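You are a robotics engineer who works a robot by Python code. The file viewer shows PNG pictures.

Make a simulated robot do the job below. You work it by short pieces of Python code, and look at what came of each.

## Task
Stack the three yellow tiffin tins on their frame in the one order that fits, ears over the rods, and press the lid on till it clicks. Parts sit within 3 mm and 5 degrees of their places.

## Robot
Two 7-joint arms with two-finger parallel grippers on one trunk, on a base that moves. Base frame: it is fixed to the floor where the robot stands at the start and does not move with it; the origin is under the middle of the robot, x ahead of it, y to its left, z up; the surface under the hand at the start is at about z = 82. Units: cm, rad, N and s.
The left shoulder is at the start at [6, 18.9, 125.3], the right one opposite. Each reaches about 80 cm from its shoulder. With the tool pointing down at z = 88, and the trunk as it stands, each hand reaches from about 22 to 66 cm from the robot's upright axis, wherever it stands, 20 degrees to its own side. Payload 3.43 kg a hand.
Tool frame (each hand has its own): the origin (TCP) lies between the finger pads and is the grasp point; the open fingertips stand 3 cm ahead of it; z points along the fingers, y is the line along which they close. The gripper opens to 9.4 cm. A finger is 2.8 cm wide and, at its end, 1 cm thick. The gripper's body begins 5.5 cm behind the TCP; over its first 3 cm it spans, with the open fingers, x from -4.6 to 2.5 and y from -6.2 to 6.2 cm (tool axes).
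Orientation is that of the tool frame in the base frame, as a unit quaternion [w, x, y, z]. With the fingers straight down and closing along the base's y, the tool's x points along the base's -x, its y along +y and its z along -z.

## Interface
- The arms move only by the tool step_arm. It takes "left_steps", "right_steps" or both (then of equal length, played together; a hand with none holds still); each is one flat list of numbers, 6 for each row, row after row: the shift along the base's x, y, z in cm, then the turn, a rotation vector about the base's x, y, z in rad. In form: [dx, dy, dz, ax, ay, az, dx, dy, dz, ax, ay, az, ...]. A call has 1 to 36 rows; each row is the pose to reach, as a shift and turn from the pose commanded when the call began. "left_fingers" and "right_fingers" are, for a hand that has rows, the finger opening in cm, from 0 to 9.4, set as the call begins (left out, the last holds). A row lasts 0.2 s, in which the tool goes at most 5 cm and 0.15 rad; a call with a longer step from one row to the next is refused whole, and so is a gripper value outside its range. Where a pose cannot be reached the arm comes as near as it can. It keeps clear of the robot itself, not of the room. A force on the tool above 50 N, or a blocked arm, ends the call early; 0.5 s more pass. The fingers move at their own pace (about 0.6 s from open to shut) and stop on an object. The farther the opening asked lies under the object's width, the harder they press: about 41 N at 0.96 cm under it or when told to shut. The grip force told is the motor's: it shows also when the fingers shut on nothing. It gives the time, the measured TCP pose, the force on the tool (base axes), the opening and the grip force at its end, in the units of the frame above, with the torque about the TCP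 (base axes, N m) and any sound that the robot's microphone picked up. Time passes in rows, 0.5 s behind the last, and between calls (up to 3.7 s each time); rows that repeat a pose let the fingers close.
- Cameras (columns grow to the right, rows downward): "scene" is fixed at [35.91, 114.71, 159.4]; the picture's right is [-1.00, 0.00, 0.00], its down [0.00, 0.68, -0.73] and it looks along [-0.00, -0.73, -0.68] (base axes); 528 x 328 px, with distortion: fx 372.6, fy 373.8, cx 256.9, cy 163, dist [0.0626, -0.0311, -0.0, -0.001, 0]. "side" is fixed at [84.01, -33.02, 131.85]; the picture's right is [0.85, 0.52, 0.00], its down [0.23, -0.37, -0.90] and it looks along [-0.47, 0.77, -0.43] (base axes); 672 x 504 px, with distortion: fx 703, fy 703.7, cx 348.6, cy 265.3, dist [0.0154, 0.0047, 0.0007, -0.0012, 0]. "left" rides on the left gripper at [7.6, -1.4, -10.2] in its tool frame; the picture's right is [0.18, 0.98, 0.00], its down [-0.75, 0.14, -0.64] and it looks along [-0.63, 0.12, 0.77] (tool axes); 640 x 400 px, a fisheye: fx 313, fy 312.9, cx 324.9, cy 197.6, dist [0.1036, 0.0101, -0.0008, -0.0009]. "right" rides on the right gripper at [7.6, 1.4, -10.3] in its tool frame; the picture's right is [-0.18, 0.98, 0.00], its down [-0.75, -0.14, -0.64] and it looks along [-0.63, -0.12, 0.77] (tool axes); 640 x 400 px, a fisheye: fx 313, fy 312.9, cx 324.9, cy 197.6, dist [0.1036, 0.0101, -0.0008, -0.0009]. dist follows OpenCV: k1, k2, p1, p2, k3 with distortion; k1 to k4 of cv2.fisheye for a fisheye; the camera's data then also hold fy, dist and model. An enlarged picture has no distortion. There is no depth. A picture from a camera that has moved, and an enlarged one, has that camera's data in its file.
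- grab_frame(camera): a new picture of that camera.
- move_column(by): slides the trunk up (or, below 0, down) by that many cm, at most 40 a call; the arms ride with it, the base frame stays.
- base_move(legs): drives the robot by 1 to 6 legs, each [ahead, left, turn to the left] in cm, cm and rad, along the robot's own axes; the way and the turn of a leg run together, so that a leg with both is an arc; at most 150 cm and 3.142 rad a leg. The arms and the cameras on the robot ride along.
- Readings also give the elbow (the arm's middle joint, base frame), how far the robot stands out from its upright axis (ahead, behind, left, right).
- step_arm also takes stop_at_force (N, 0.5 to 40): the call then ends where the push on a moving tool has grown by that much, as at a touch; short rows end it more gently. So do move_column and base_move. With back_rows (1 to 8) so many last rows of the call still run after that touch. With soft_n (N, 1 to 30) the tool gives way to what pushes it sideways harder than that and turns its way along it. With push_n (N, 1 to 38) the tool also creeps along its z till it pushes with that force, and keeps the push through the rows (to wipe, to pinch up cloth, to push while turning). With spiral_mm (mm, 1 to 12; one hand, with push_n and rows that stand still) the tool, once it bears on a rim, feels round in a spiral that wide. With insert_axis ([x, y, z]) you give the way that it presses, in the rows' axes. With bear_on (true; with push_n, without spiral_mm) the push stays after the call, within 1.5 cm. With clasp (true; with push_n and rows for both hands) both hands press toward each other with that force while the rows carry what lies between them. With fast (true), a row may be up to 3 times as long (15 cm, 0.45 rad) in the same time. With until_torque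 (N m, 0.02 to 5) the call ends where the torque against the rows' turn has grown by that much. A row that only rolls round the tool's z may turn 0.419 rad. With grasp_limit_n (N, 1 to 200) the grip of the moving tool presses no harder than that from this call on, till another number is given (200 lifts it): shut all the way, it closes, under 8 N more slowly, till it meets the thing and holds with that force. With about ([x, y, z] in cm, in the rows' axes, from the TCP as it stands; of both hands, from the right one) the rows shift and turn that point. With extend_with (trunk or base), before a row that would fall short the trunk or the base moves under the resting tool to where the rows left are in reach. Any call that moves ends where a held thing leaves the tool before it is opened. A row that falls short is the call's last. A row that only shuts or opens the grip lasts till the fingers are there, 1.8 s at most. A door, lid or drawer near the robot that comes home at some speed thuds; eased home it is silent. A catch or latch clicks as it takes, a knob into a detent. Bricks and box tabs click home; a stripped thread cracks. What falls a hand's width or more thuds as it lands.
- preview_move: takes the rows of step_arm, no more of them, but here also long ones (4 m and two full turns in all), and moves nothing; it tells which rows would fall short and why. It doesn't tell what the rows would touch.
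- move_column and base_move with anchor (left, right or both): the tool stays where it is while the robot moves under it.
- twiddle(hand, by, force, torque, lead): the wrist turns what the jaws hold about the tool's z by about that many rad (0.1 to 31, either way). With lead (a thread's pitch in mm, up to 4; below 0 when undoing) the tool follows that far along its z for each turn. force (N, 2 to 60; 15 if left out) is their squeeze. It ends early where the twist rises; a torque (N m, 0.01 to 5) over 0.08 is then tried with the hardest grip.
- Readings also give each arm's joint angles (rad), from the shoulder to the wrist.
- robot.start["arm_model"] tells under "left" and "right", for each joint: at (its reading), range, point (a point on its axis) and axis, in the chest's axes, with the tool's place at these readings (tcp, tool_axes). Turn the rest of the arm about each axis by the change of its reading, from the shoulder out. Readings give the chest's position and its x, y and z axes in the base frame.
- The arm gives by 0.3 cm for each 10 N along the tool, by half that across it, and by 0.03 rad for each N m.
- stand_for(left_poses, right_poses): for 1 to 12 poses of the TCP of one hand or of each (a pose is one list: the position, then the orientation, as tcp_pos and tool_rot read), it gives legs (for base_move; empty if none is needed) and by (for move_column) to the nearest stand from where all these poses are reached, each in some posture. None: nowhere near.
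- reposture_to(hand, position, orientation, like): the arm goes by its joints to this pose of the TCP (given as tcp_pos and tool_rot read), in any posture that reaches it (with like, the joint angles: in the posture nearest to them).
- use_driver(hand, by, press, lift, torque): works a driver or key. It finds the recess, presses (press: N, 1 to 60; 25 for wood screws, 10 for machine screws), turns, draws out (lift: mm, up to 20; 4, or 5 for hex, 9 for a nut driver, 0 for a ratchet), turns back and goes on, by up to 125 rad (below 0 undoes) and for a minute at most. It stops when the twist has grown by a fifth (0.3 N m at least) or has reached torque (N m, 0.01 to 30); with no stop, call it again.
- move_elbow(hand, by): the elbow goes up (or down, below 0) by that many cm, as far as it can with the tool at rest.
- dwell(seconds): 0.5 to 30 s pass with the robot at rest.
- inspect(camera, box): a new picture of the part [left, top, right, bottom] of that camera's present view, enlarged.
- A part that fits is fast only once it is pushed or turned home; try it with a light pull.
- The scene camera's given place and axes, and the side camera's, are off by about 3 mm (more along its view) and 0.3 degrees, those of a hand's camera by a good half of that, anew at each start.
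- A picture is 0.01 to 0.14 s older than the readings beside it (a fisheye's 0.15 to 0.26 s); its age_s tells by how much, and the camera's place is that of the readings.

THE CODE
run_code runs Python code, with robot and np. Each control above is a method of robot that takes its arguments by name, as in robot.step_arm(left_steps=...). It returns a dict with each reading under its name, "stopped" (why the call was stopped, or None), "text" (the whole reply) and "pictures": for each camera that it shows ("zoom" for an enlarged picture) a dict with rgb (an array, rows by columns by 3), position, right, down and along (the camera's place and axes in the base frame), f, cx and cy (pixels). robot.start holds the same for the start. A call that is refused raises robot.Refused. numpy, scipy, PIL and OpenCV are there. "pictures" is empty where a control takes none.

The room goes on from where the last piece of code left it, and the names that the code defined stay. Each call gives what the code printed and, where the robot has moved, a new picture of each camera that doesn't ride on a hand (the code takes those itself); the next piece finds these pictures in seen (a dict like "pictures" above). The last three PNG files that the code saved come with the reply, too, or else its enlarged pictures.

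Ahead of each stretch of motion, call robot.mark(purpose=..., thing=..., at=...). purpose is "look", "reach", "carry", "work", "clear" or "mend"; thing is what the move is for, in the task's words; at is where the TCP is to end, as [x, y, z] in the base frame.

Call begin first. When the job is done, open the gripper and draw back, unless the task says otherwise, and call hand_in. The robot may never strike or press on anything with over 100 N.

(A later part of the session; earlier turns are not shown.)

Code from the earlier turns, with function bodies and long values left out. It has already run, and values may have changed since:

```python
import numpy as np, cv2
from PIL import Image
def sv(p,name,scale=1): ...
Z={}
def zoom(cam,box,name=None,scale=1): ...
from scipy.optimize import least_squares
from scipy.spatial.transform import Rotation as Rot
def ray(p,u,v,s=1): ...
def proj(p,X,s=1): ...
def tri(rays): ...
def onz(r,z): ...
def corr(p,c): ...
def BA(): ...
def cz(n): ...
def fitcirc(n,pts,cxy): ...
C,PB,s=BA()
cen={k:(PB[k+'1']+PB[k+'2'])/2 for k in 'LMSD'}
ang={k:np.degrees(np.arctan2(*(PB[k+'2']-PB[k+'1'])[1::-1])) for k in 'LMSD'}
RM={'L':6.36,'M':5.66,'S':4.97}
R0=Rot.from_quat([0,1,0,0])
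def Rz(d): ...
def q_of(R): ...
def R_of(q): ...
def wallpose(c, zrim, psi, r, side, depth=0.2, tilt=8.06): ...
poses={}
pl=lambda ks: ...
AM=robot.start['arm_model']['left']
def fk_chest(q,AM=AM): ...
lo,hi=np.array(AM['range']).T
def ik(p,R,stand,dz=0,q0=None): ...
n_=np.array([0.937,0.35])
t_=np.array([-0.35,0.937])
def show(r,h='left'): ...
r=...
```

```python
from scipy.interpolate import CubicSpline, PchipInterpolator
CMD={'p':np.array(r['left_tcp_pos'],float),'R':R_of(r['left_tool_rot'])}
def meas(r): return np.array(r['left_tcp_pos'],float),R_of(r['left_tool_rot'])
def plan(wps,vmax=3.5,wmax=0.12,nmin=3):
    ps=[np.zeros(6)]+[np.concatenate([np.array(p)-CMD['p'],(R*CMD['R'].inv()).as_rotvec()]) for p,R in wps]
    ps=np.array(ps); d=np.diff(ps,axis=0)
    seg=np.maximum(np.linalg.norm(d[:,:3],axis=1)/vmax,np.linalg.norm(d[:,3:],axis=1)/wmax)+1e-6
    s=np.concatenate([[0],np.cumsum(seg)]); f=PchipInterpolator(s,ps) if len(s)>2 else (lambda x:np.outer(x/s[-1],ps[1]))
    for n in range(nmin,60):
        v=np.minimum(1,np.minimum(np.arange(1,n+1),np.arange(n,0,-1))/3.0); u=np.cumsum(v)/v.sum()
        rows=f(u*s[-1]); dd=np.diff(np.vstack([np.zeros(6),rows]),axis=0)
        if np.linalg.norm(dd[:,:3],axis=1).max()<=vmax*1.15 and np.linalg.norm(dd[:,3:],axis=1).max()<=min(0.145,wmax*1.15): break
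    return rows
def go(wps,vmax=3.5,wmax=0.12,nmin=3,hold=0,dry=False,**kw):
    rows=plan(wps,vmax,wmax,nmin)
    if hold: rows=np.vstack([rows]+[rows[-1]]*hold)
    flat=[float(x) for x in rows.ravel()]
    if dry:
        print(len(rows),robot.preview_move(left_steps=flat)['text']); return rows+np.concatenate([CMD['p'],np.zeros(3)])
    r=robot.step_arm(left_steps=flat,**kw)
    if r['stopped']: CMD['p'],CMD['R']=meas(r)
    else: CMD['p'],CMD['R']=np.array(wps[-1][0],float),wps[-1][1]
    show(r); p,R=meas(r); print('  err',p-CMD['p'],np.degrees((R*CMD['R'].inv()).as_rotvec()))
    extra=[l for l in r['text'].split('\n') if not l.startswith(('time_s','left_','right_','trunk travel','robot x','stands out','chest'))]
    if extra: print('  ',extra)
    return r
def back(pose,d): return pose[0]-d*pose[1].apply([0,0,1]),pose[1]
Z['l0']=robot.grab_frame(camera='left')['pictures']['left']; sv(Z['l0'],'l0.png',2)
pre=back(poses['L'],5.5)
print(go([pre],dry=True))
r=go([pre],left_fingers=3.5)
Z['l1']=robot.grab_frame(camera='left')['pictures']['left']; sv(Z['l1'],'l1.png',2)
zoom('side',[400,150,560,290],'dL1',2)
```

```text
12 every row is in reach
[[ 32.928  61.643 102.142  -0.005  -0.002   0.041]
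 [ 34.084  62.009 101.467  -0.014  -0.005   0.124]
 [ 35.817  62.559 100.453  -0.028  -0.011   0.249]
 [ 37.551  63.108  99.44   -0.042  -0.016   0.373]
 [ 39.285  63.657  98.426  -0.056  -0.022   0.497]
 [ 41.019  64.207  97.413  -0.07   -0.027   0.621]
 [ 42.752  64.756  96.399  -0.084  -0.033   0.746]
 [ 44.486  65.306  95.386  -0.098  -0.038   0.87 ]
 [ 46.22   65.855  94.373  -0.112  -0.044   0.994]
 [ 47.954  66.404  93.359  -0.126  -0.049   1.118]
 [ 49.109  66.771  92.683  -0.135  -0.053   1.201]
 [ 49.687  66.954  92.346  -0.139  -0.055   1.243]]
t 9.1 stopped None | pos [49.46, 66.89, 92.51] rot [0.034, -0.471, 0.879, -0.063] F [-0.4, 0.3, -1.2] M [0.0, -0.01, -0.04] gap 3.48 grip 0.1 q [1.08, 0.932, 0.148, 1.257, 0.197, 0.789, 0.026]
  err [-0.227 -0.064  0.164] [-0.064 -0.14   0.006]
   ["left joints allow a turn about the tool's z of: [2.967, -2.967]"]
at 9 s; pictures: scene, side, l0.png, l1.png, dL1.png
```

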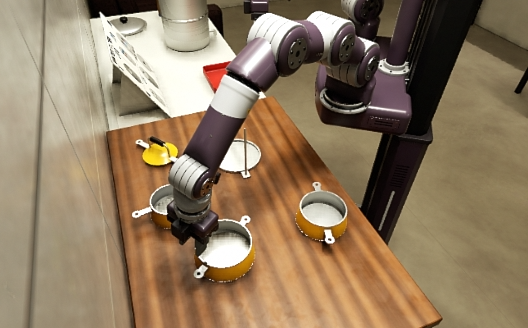

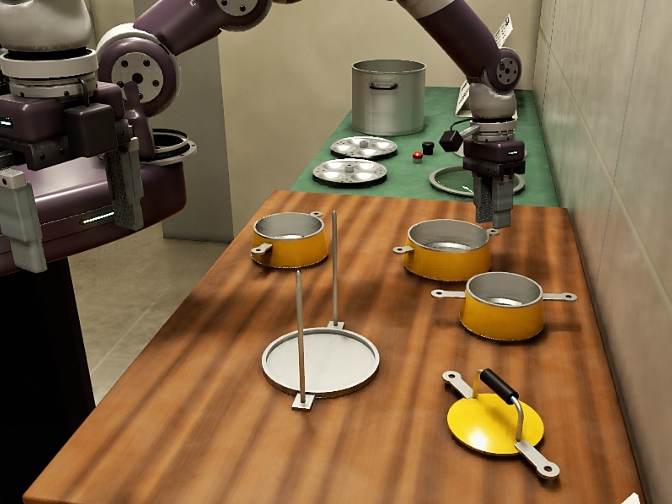

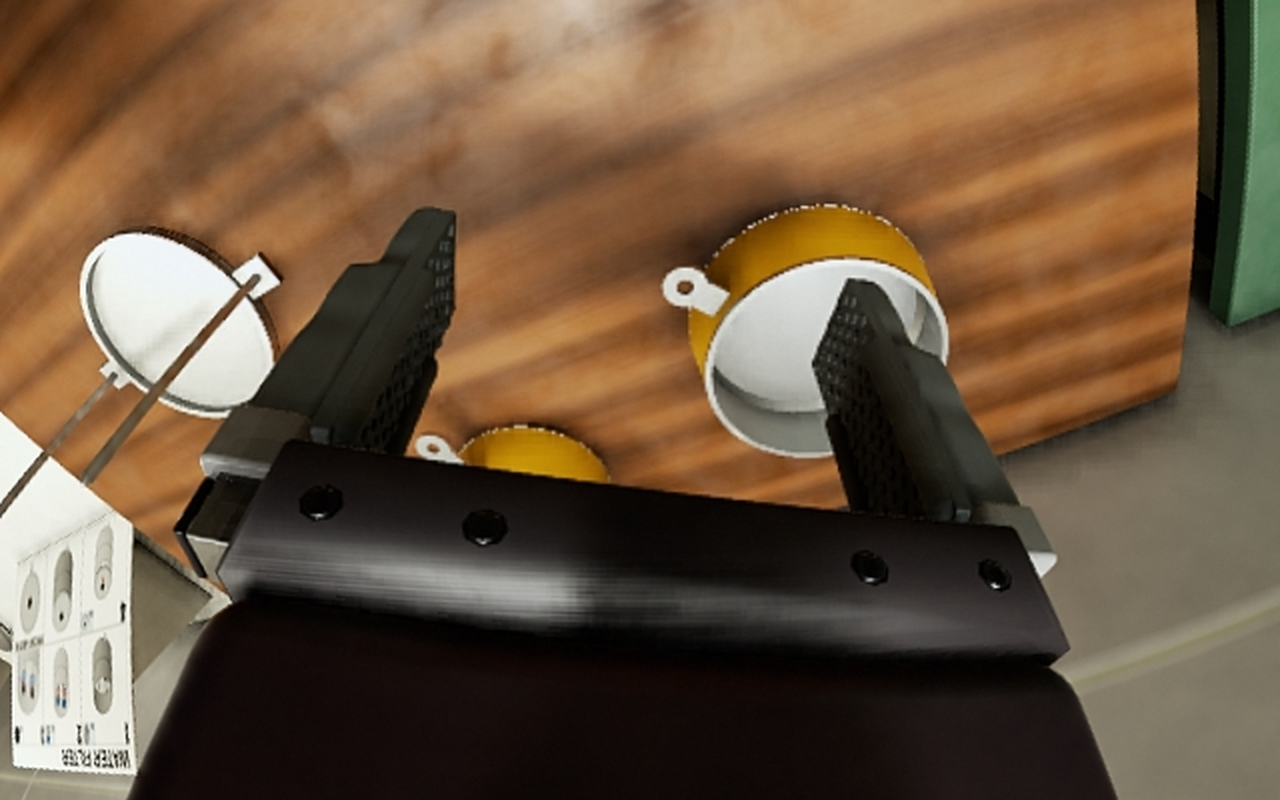

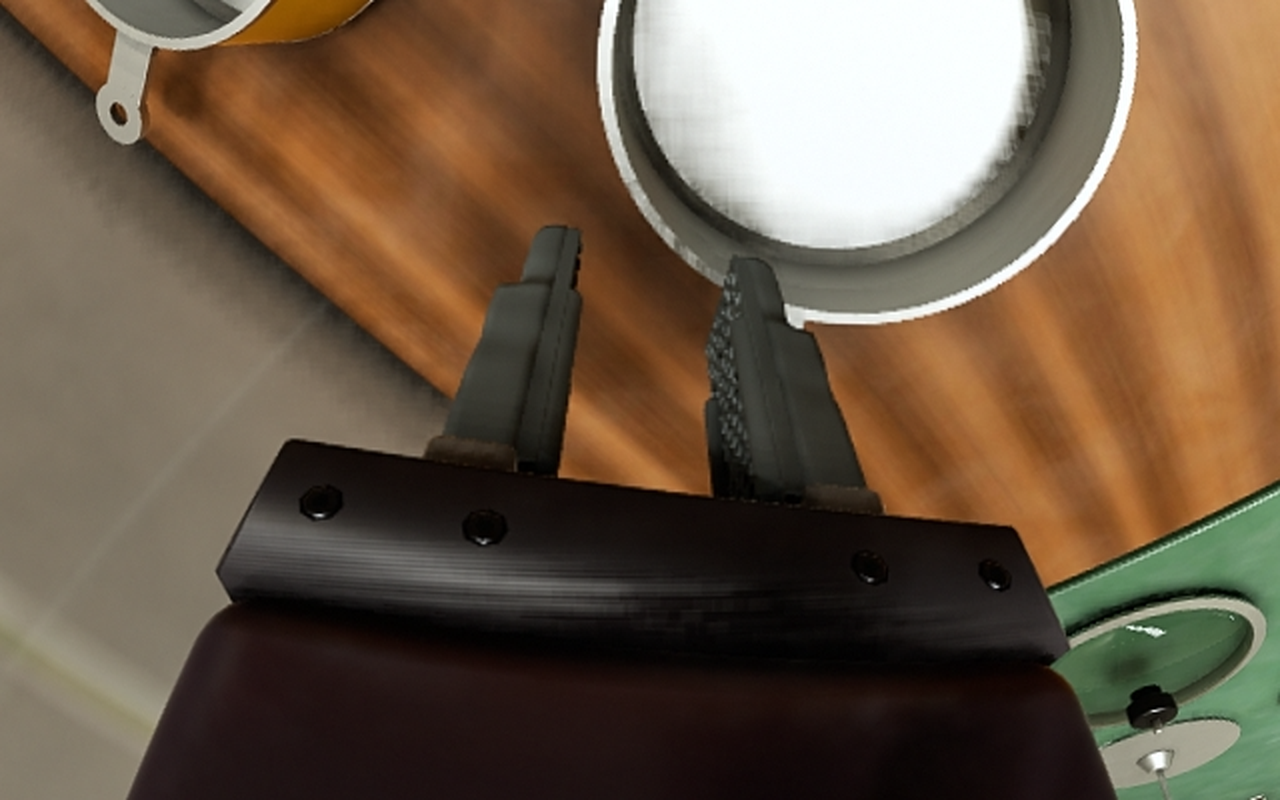

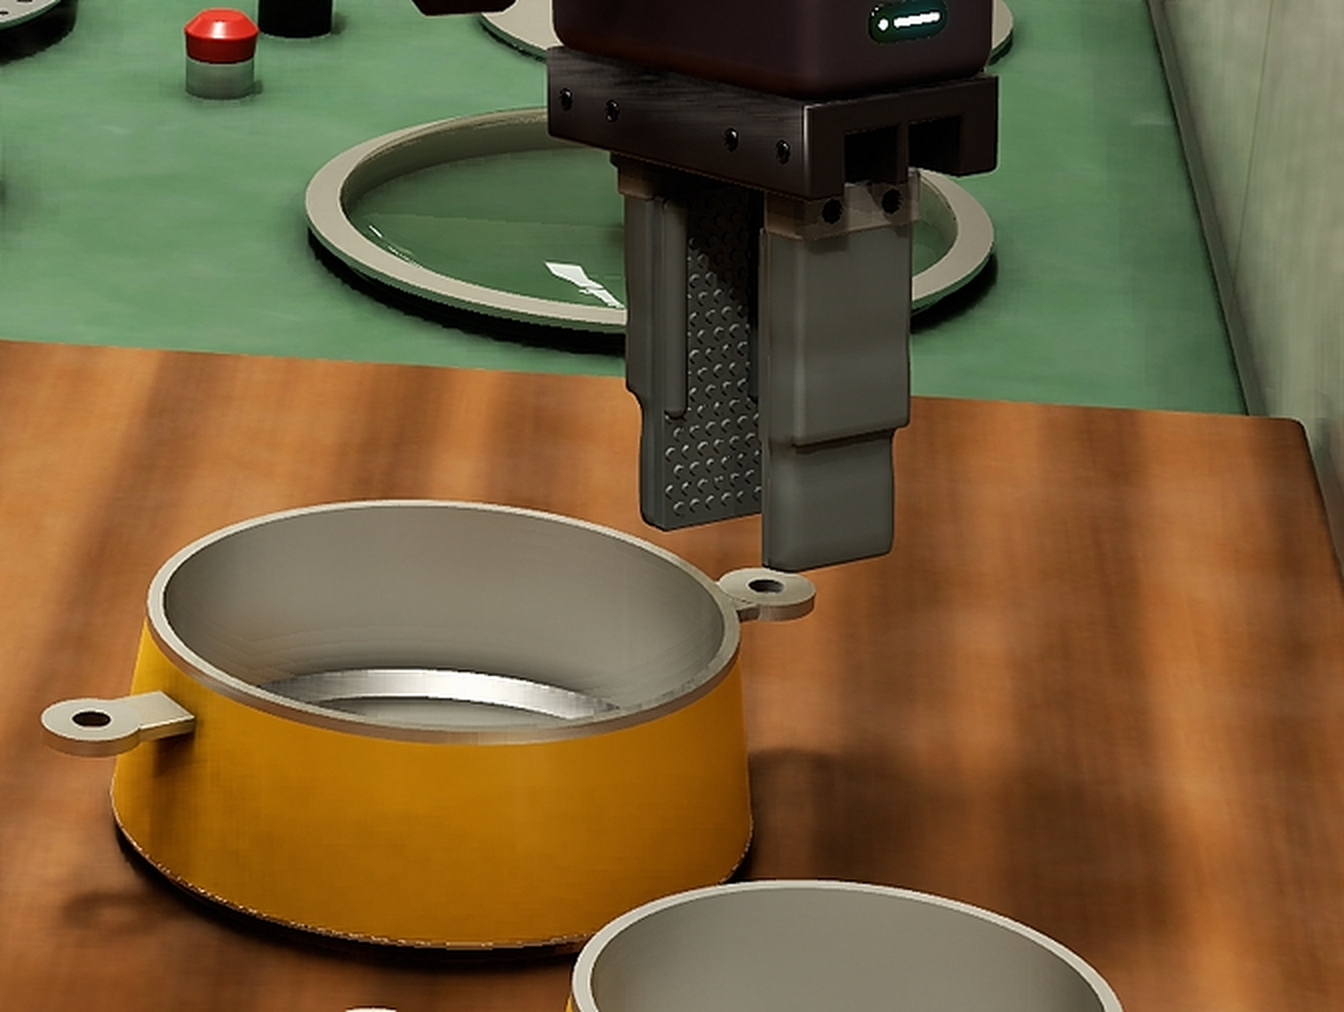

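```python
zoom('scene',[170,208,290,288],'sL1',2)
zoom('side',[385,205,505,295],'dL1',2)
a=robot.grab_frame(camera='side')['pictures']['side']['rgb'].astype(float); b=robot.start['pictures']['side']['rgb'].astype(float)
Image.fromarray(np.clip(np.abs(a-b)*3,0,255).astype(np.uint8)).resize((1344,1008)).save('diff.png')
```

```text
at 9 s; pictures: sL1.png, dL1.png, diff.png
```

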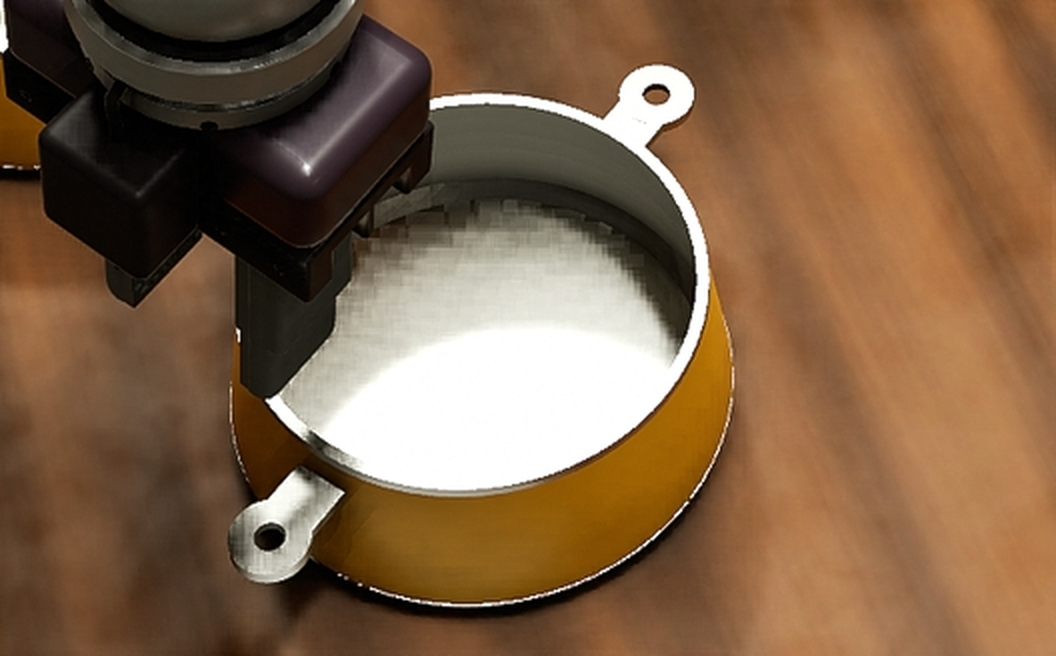

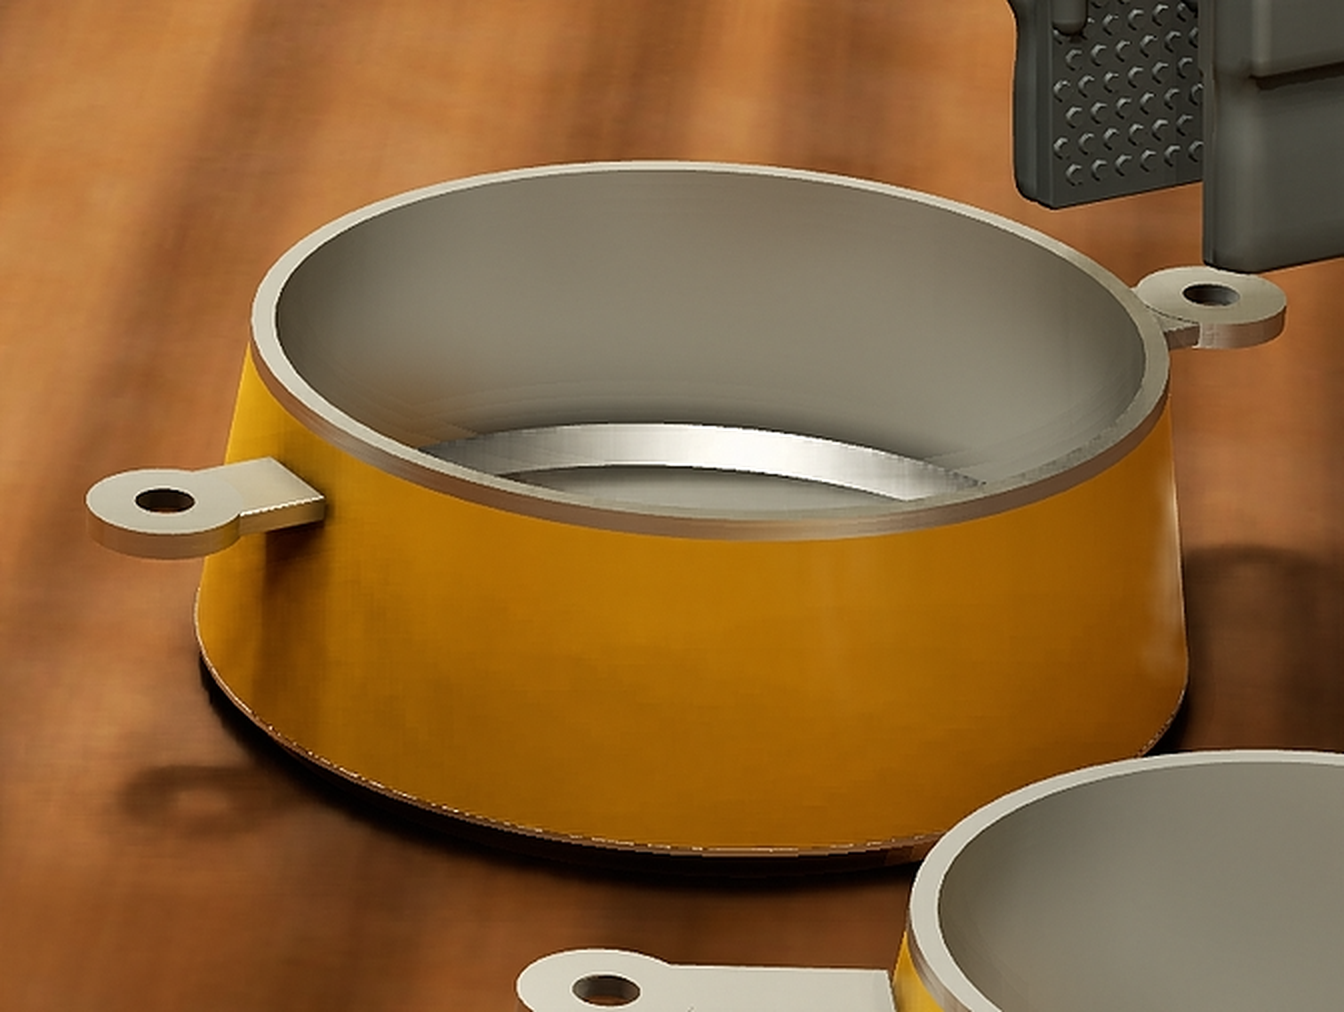

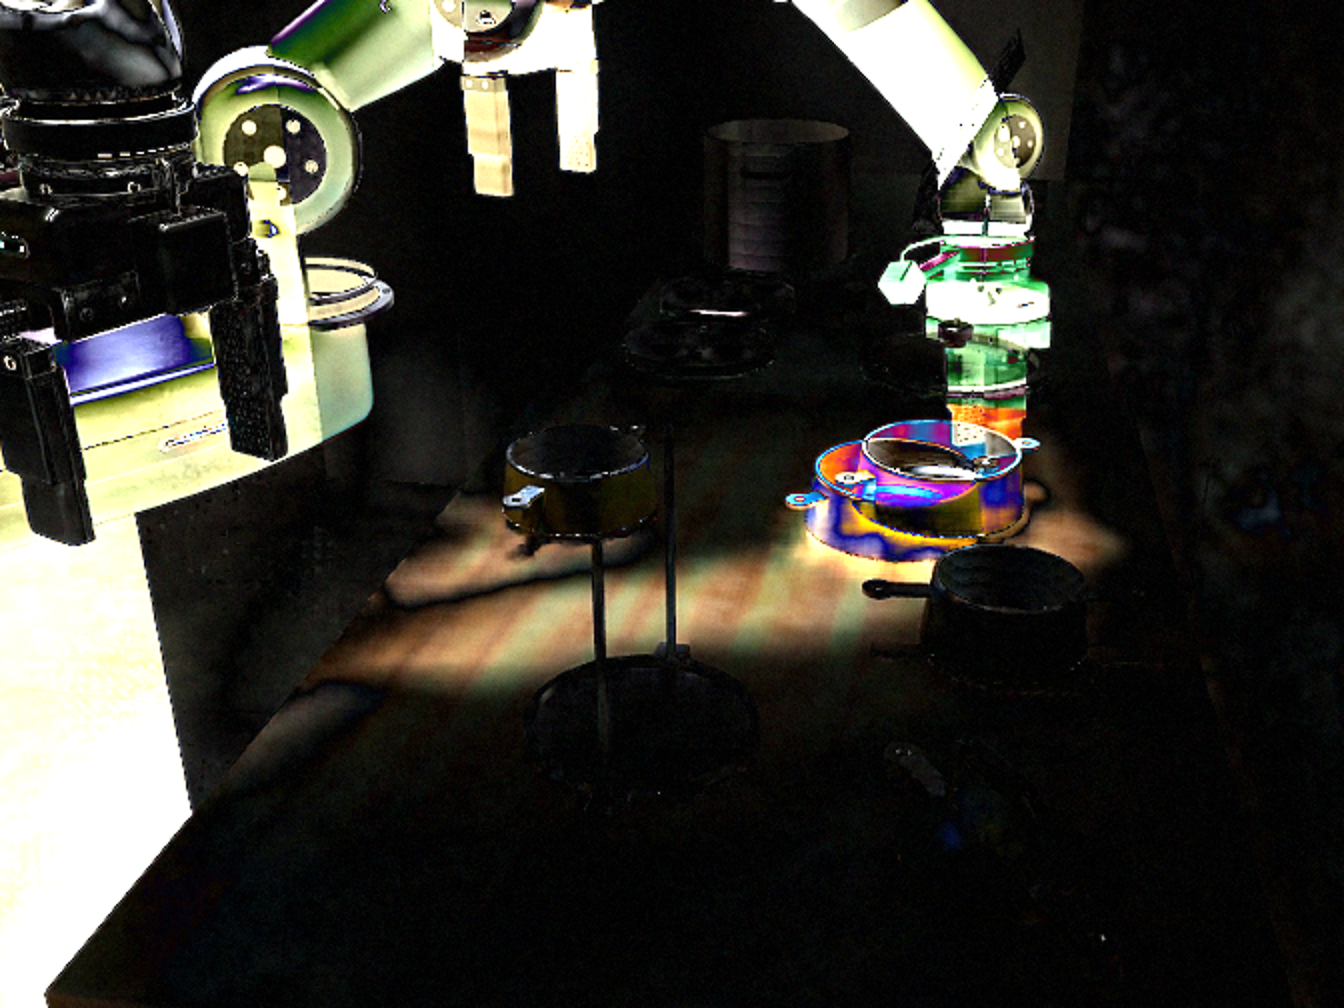

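```python
def T(*obs):
    X,e=tri([ray(cz(n),u,v,2) for n,u,v in obs]); print(X,np.round(e,3)); return X
a=T(('dL1',165,499),('sL1',657,94)); b=T(('dL1',1211,293),('sL1',269,536))
cen['L']=(a+b)/2; ang['L']=np.degrees(np.arctan2(*(b-a)[1::-1])); print(cen['L'],ang['L'],np.linalg.norm(b-a))
print('S2 from l1',onz(ray(cz('l1'),119,111,2),86.11),PB['S2'])
for uv in [(598,80),(640,200),(700,270),(860,323),(1000,285),(1100,185),(1137,50)]:
    X=onz(ray(cz('l1'),*uv,2),87.1); print(uv,X,np.linalg.norm(X[:2]-cen['L'][:2]))
print('l0 L1',onz(ray(cz('l0'),685,287,2),86.11),PB['L1'],'S1',onz(ray(cz('l0'),434,447,2),86.11),PB['S1'],'Bb',onz(ray(cz('l0'),256,278,2),82.31),PB['Bb'])
```

```text
[38.627 56.952 86.099] [0.008 0.008]
[48.508 71.55  86.109] [0.016 0.016]
[43.567 64.251 86.104] 55.90828513960739 17.62743684232728
S2 from l1 [65.621 54.953 86.11 ] [65.645 55.123 86.111]
(598, 80) [49.451 61.818 87.1  ] 6.367451071712374
(640, 200) [49.733 65.118 87.1  ] 6.226211166531724
(700, 270) [48.948 67.602 87.1  ] 6.339247258731091
(860, 323) [45.072 70.637 87.1  ] 6.560416341470135
(1000, 285) [40.934 70.548 87.1  ] 6.825274529931493
(1100, 185) [37.886 68.293 87.1  ] 6.971837462199989
(1137, 50) [36.631 65.017 87.1  ] 6.978691215456021
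l0 L1 [39.96  62.638 86.11 ] [40.126 62.723 86.104] S1 [49.865 46.747 86.11 ] [50.104 46.781 86.108] Bb [38.9   37.168 82.31 ] [39.019 37.453 82.314]
at 9 s; pictures: none, as the robot has not moved
```

```python
cen['L']=np.array([43.5,64.3,86.1])
poses['L']=wallpose(cen['L'],87.1,ang['L'],RM['L'],1,depth=0.3)
robot.mark(purpose='reach',thing='large yellow tiffin tin',at=[float(v) for v in poses['L'][0]])
wp=[back(poses['L'],4.2),poses['L']]
print(go(wp,vmax=2.5,dry=True))
r=go(wp,vmax=2.5)
Z['l2']=robot.grab_frame(camera='left')['pictures']['left']; sv(Z['l2'],'l2.png',2)
zoom('side',[385,195,515,295],'dL2',2)
```

```text
5 every row is in reach
[[49.239 65.312 92.286  0.     0.    -0.002]
 [48.596 62.605 91.857  0.     0.    -0.006]
 [48.327 60.947 90.576  0.     0.    -0.008]
 [48.558 60.741 88.276  0.     0.    -0.008]
 [48.802 60.711 86.8    0.     0.    -0.008]]
t 10.6 stopped None | pos [48.56, 60.56, 86.87] rot [0.033, -0.467, 0.881, -0.063] F [-0.9, 0.0, 0.2] M [-0.01, -0.01, -0.01] gap 3.48 grip 0.0 q [1.0, 0.881, 0.286, 1.424, 0.274, 0.532, 0.003]
  err [-0.242 -0.151  0.07 ] [-0.089 -0.06  -0.057]
   ["left joints allow a turn about the tool's z of: [2.967, -2.967]"]
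at 11 s; pictures: scene, side, l2.png, dL2.png
```

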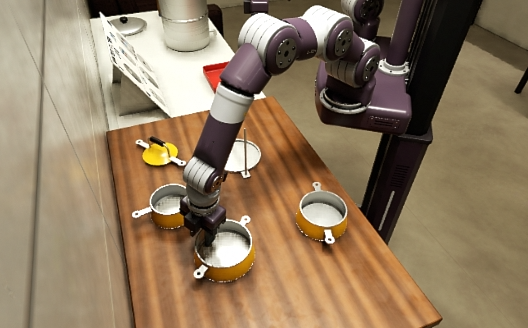

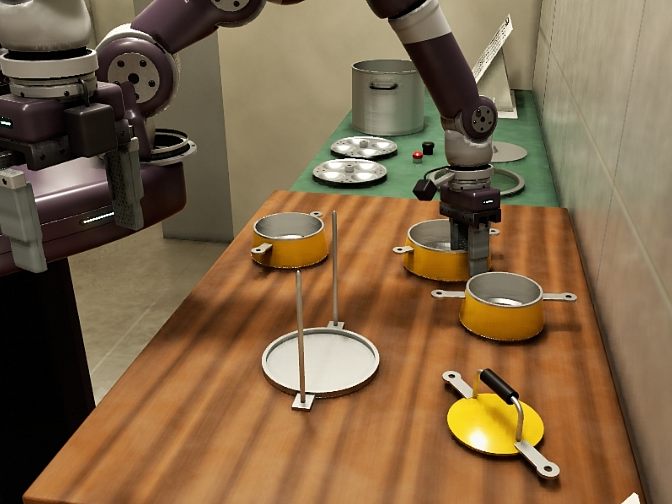

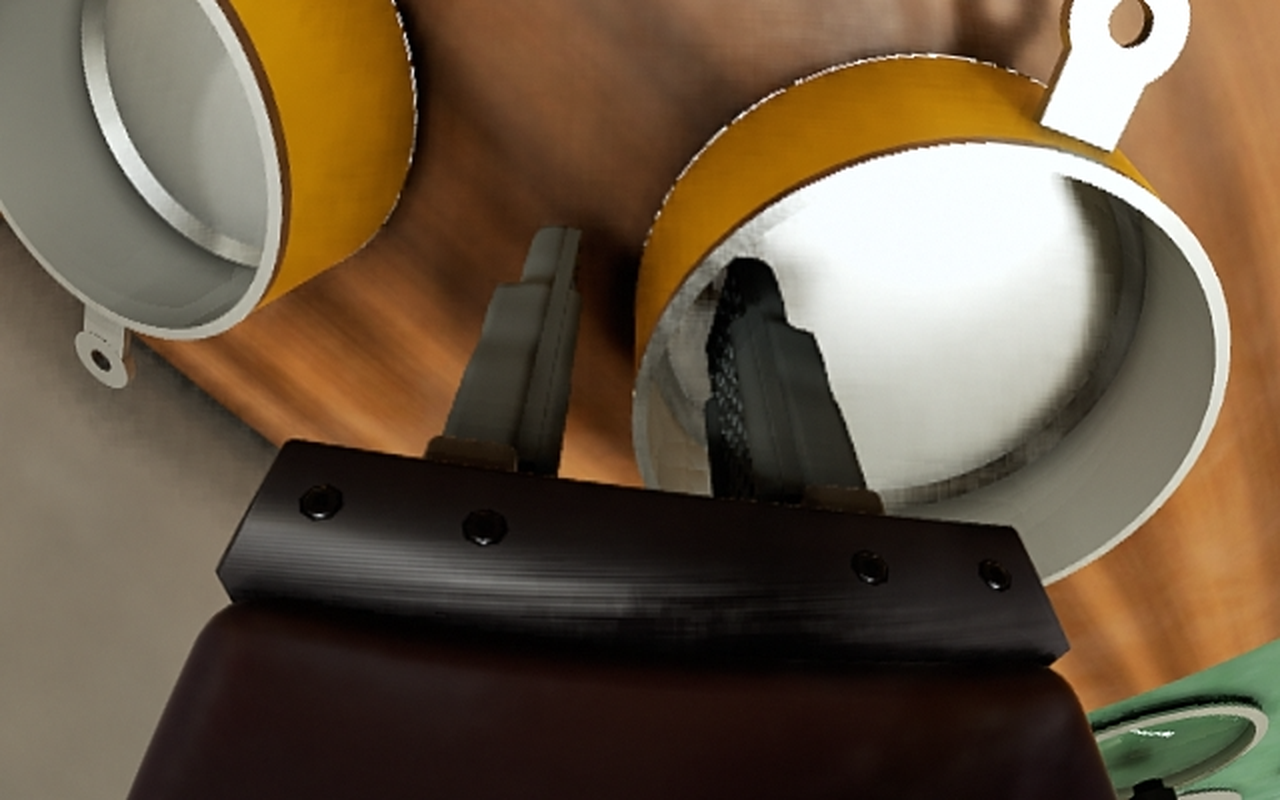

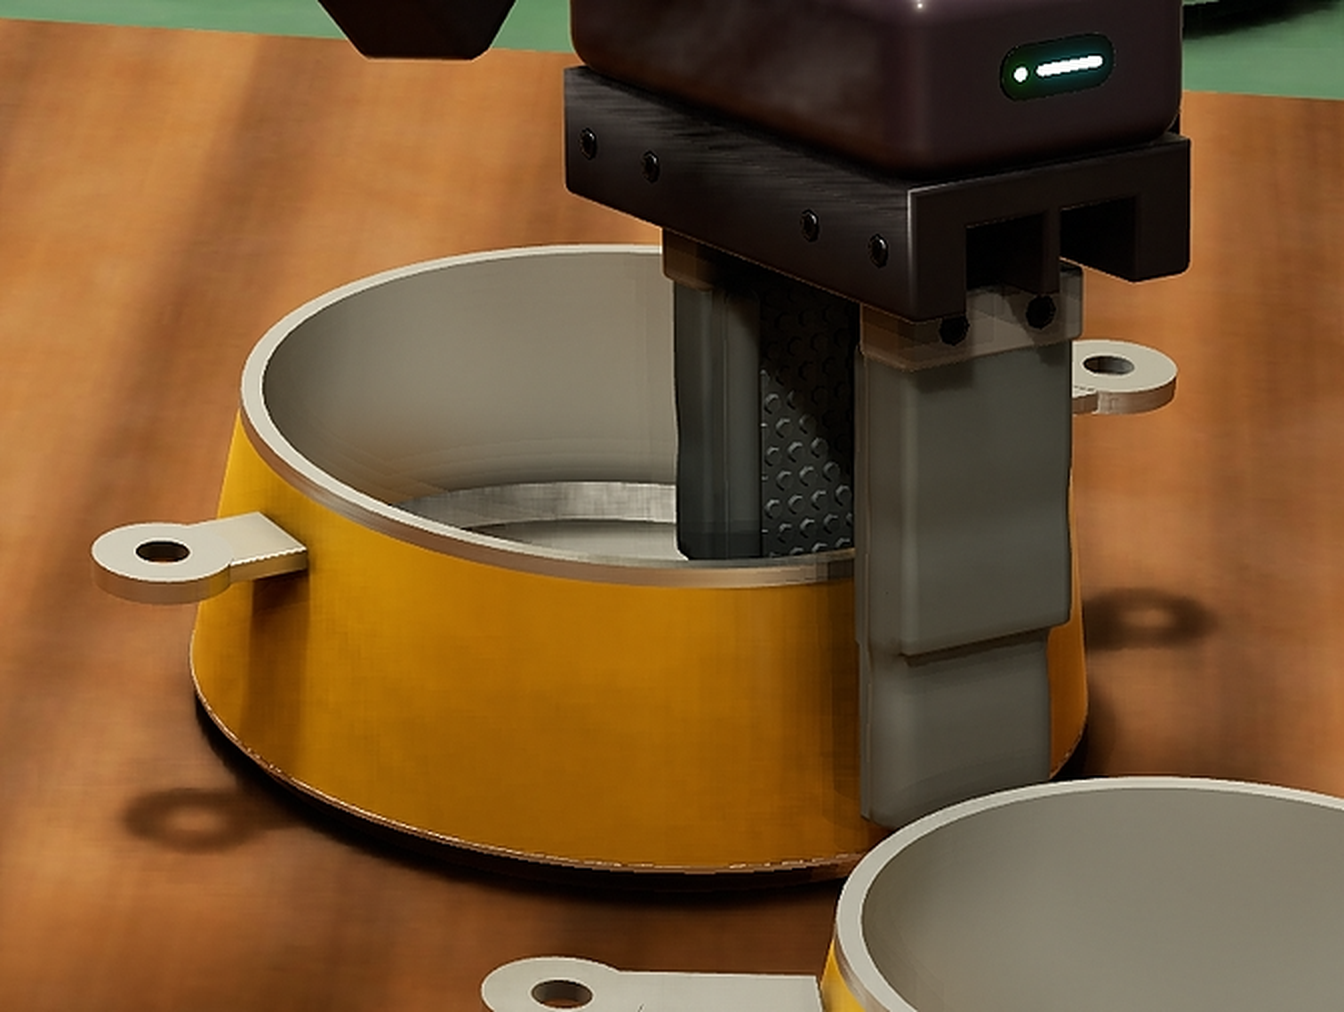

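```python
def grip(w,n=1,**kw):
    r=robot.step_arm(left_steps=[0.0]*6*n,left_fingers=w,**kw); show(r)
    extra=[l for l in r['text'].split('\n') if not l.startswith(('time_s','left_','right_','trunk travel','robot x','stands out','chest'))]
    if extra: print('  ',extra)
    return r
r=grip(0)
Z['l3']=robot.grab_frame(camera='left')['pictures']['left']; sv(Z['l3'],'l3.png',2)
zoom('side',[385,195,515,295],'dL3',2)
zoom('scene',[170,208,290,288],'sL3',2)
```

```text
t 11.1 stopped None | pos [48.62, 60.64, 86.8] rot [0.033, -0.467, 0.881, -0.063] F [0.6, -1.0, -0.4] M [-0.06, -0.04, -0.01] gap 0.64 grip 40.9 q [1.0, 0.883, 0.286, 1.422, 0.274, 0.534, 0.002]
   ["left joints allow a turn about the tool's z of: [2.967, -2.967]"]
at 11 s; pictures: scene, side, l3.png, dL3.png, sL3.png
```

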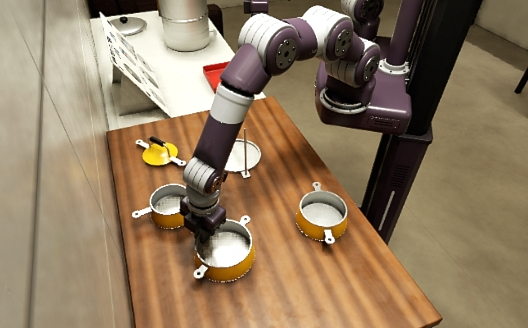

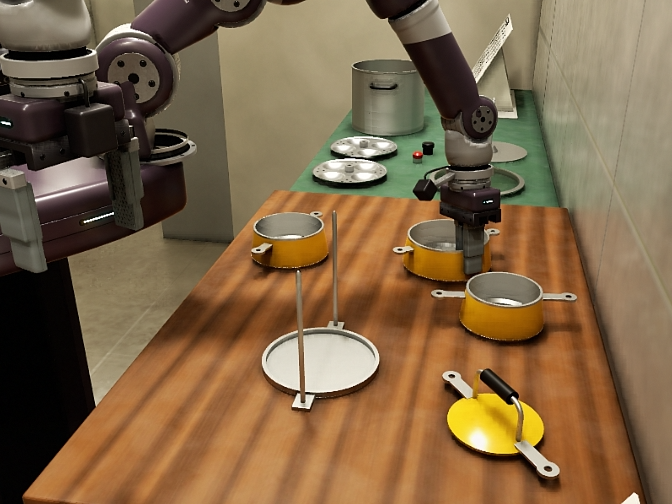

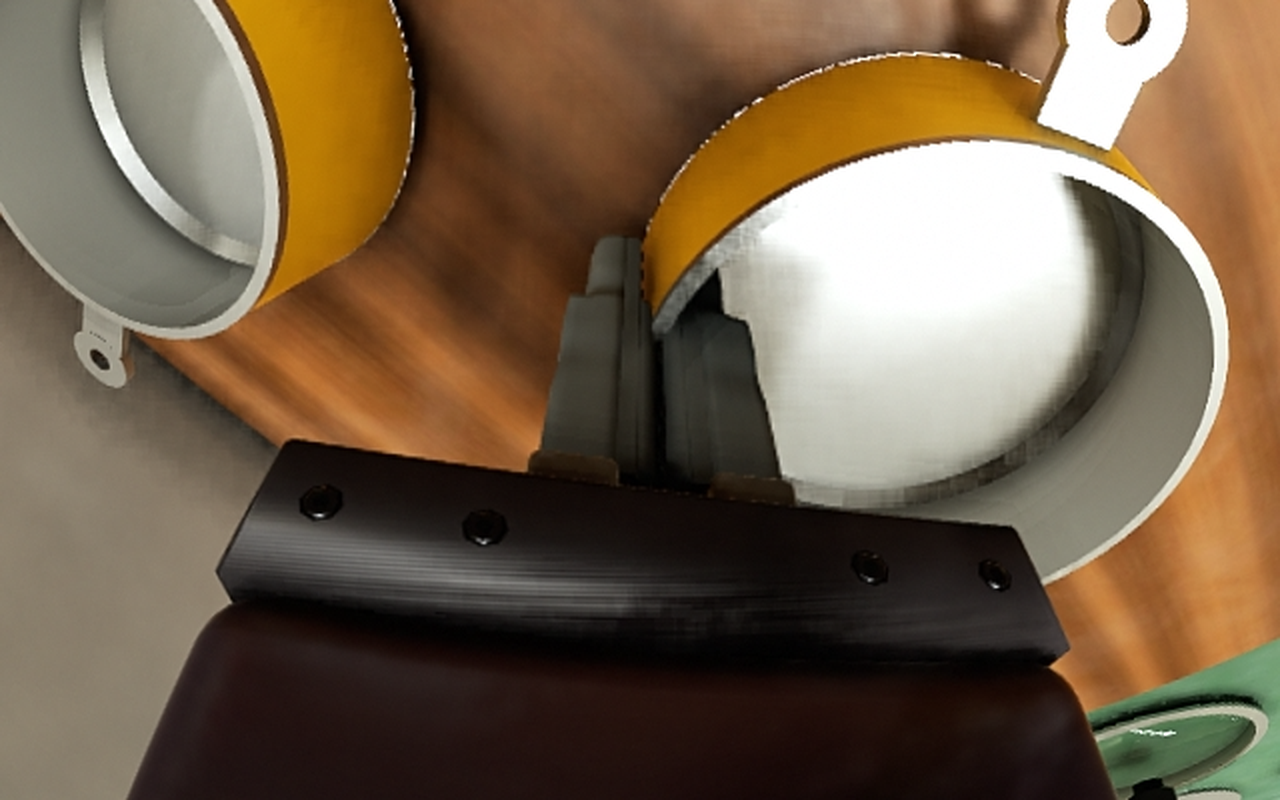

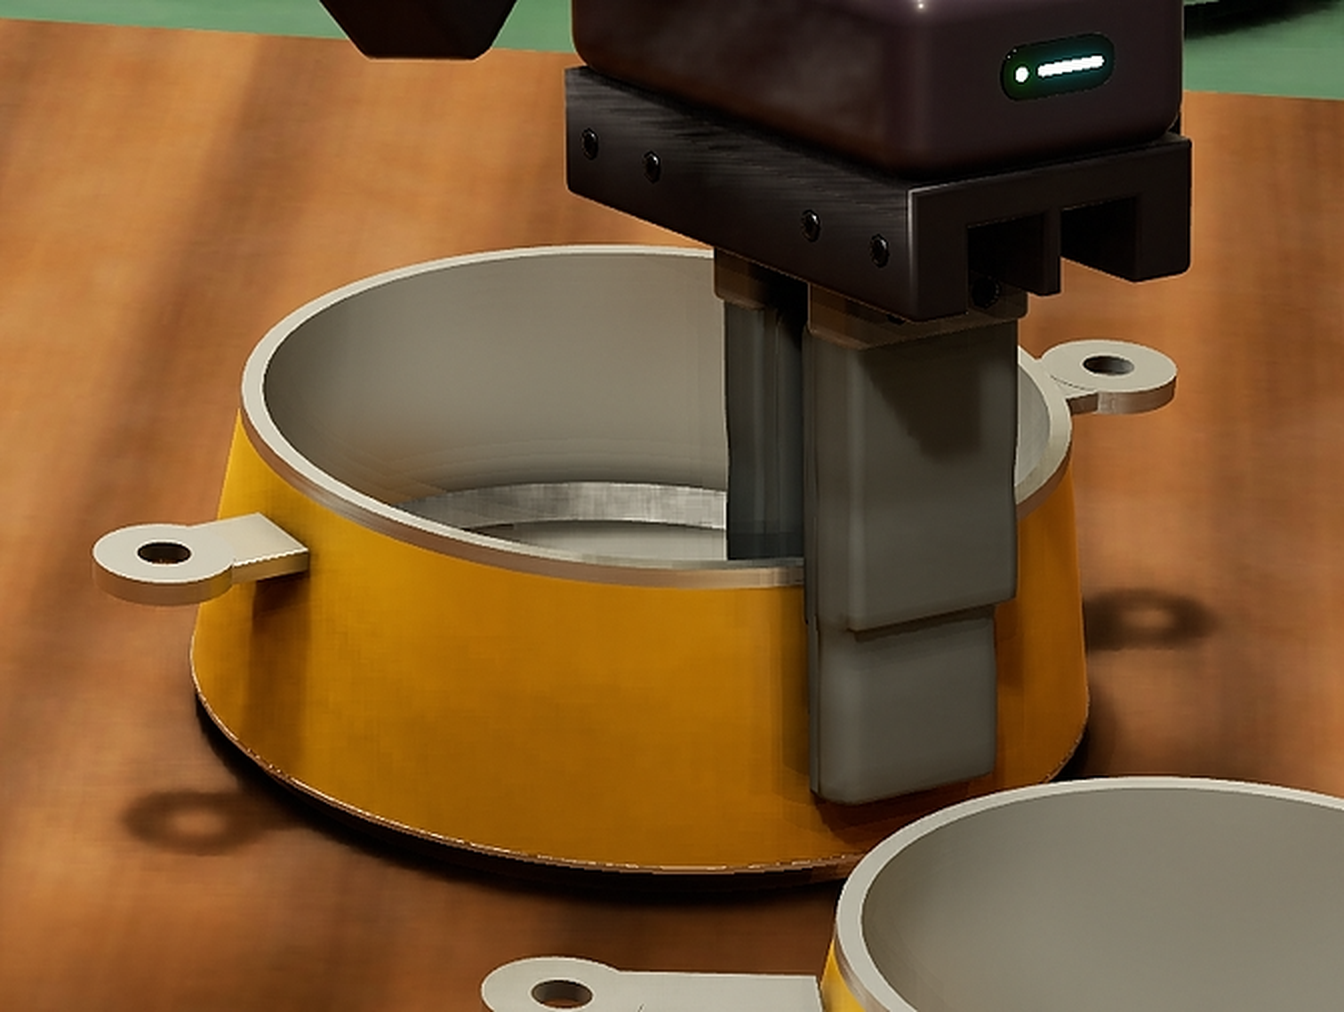

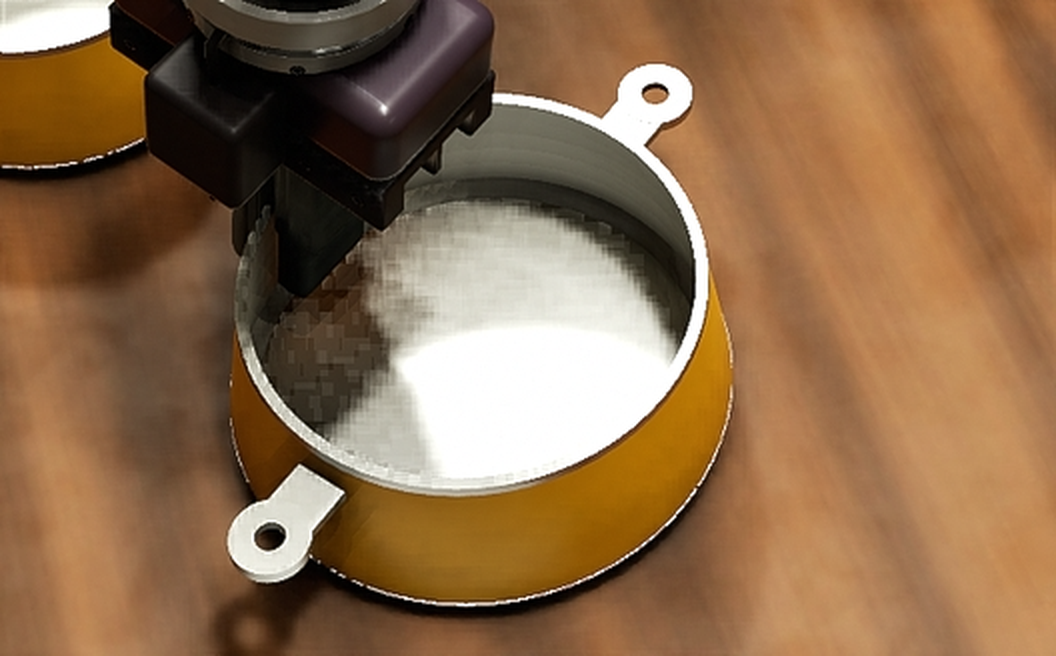

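```python
def hold_from(c,yaw):
    # tool pose in the part's frame (origin midway between the ear holes' tops)
    Rp=Rz(yaw); return Rp.inv().apply(CMD['p']-np.array(c)),Rp.inv()*CMD['R']
def tool_for(G,c,yaw):
    Rp=Rz(yaw); return np.array(c,float)+Rp.apply(G[0]),Rp*G[1]
G=hold_from([43.59,64.24,86.104],55.9)
fx,fy=cen['F'][:2]
wp=[tool_for(G,*w) for w in [([43.5,63.6,91.5],57),([43.2,55,103],73),([42.8,46,105.6],88),([fx,fy,105],110.1),([fx,fy,100.6],110.1)]]
print(go(wp,dry=True))
robot.mark(purpose='carry',thing='large yellow tiffin tin',at=[float(v) for v in tool_for(G,[fx,fy,86.4],110.1)[0]])
r=go(wp)
Z['l4']=robot.grab_frame(camera='left')['pictures']['left']; sv(Z['l4'],'l4.png',2)
zoom('side',[245,180,395,300],'dP',2)
zoom('scene',[190,75,290,150],'sP',2)
```

```text
17 every row is in reach
[[ 48.791  60.685  87.847   0.     -0.      0.001]
 [ 48.781  60.507  89.901   0.     -0.      0.007]
 [ 48.782  60.053  92.818   0.     -0.      0.024]
 [ 48.86   59.085  95.794   0.     -0.      0.062]
 [ 49.     57.564  98.743   0.     -0.      0.124]
 [ 49.138  55.675 101.369   0.     -0.      0.2  ]
 [ 49.216  53.605 103.378   0.     -0.      0.281]
 [ 49.203  51.205 104.81   -0.     -0.      0.372]
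 [ 49.149  48.186 105.951  -0.     -0.      0.481]
 [ 49.068  45.116 106.295  -0.     -0.      0.58 ]
 [ 48.854  41.457 106.266  -0.     -0.      0.684]
 [ 48.533  37.453 106.187  -0.     -0.      0.791]
 [ 48.21   33.926 106.05   -0.     -0.      0.881]
 [ 47.991  31.699 105.843  -0.     -0.      0.937]
 [ 47.953  31.327 104.99   -0.      0.      0.946]
 [ 47.953  31.327 102.607  -0.      0.      0.946]
 [ 47.953  31.327 101.296  -0.      0.      0.946]]
t 14.9 stopped None | pos [47.94, 31.17, 101.39] rot [-0.057, 0.817, -0.572, 0.04] F [-0.1, -0.5, -1.7] M [-0.01, -0.12, -0.02] gap 0.64 grip 41.3 q [0.218, 0.216, 0.342, 2.007, -0.126, 0.447, 2.072]
  err [-0.013 -0.157  0.094] [-0.033  0.065 -0.102]
   ["left joints allow a turn about the tool's z of: [5.061, -0.873]"]
at 15 s; pictures: scene, side, l4.png, dP.png, sP.png
```

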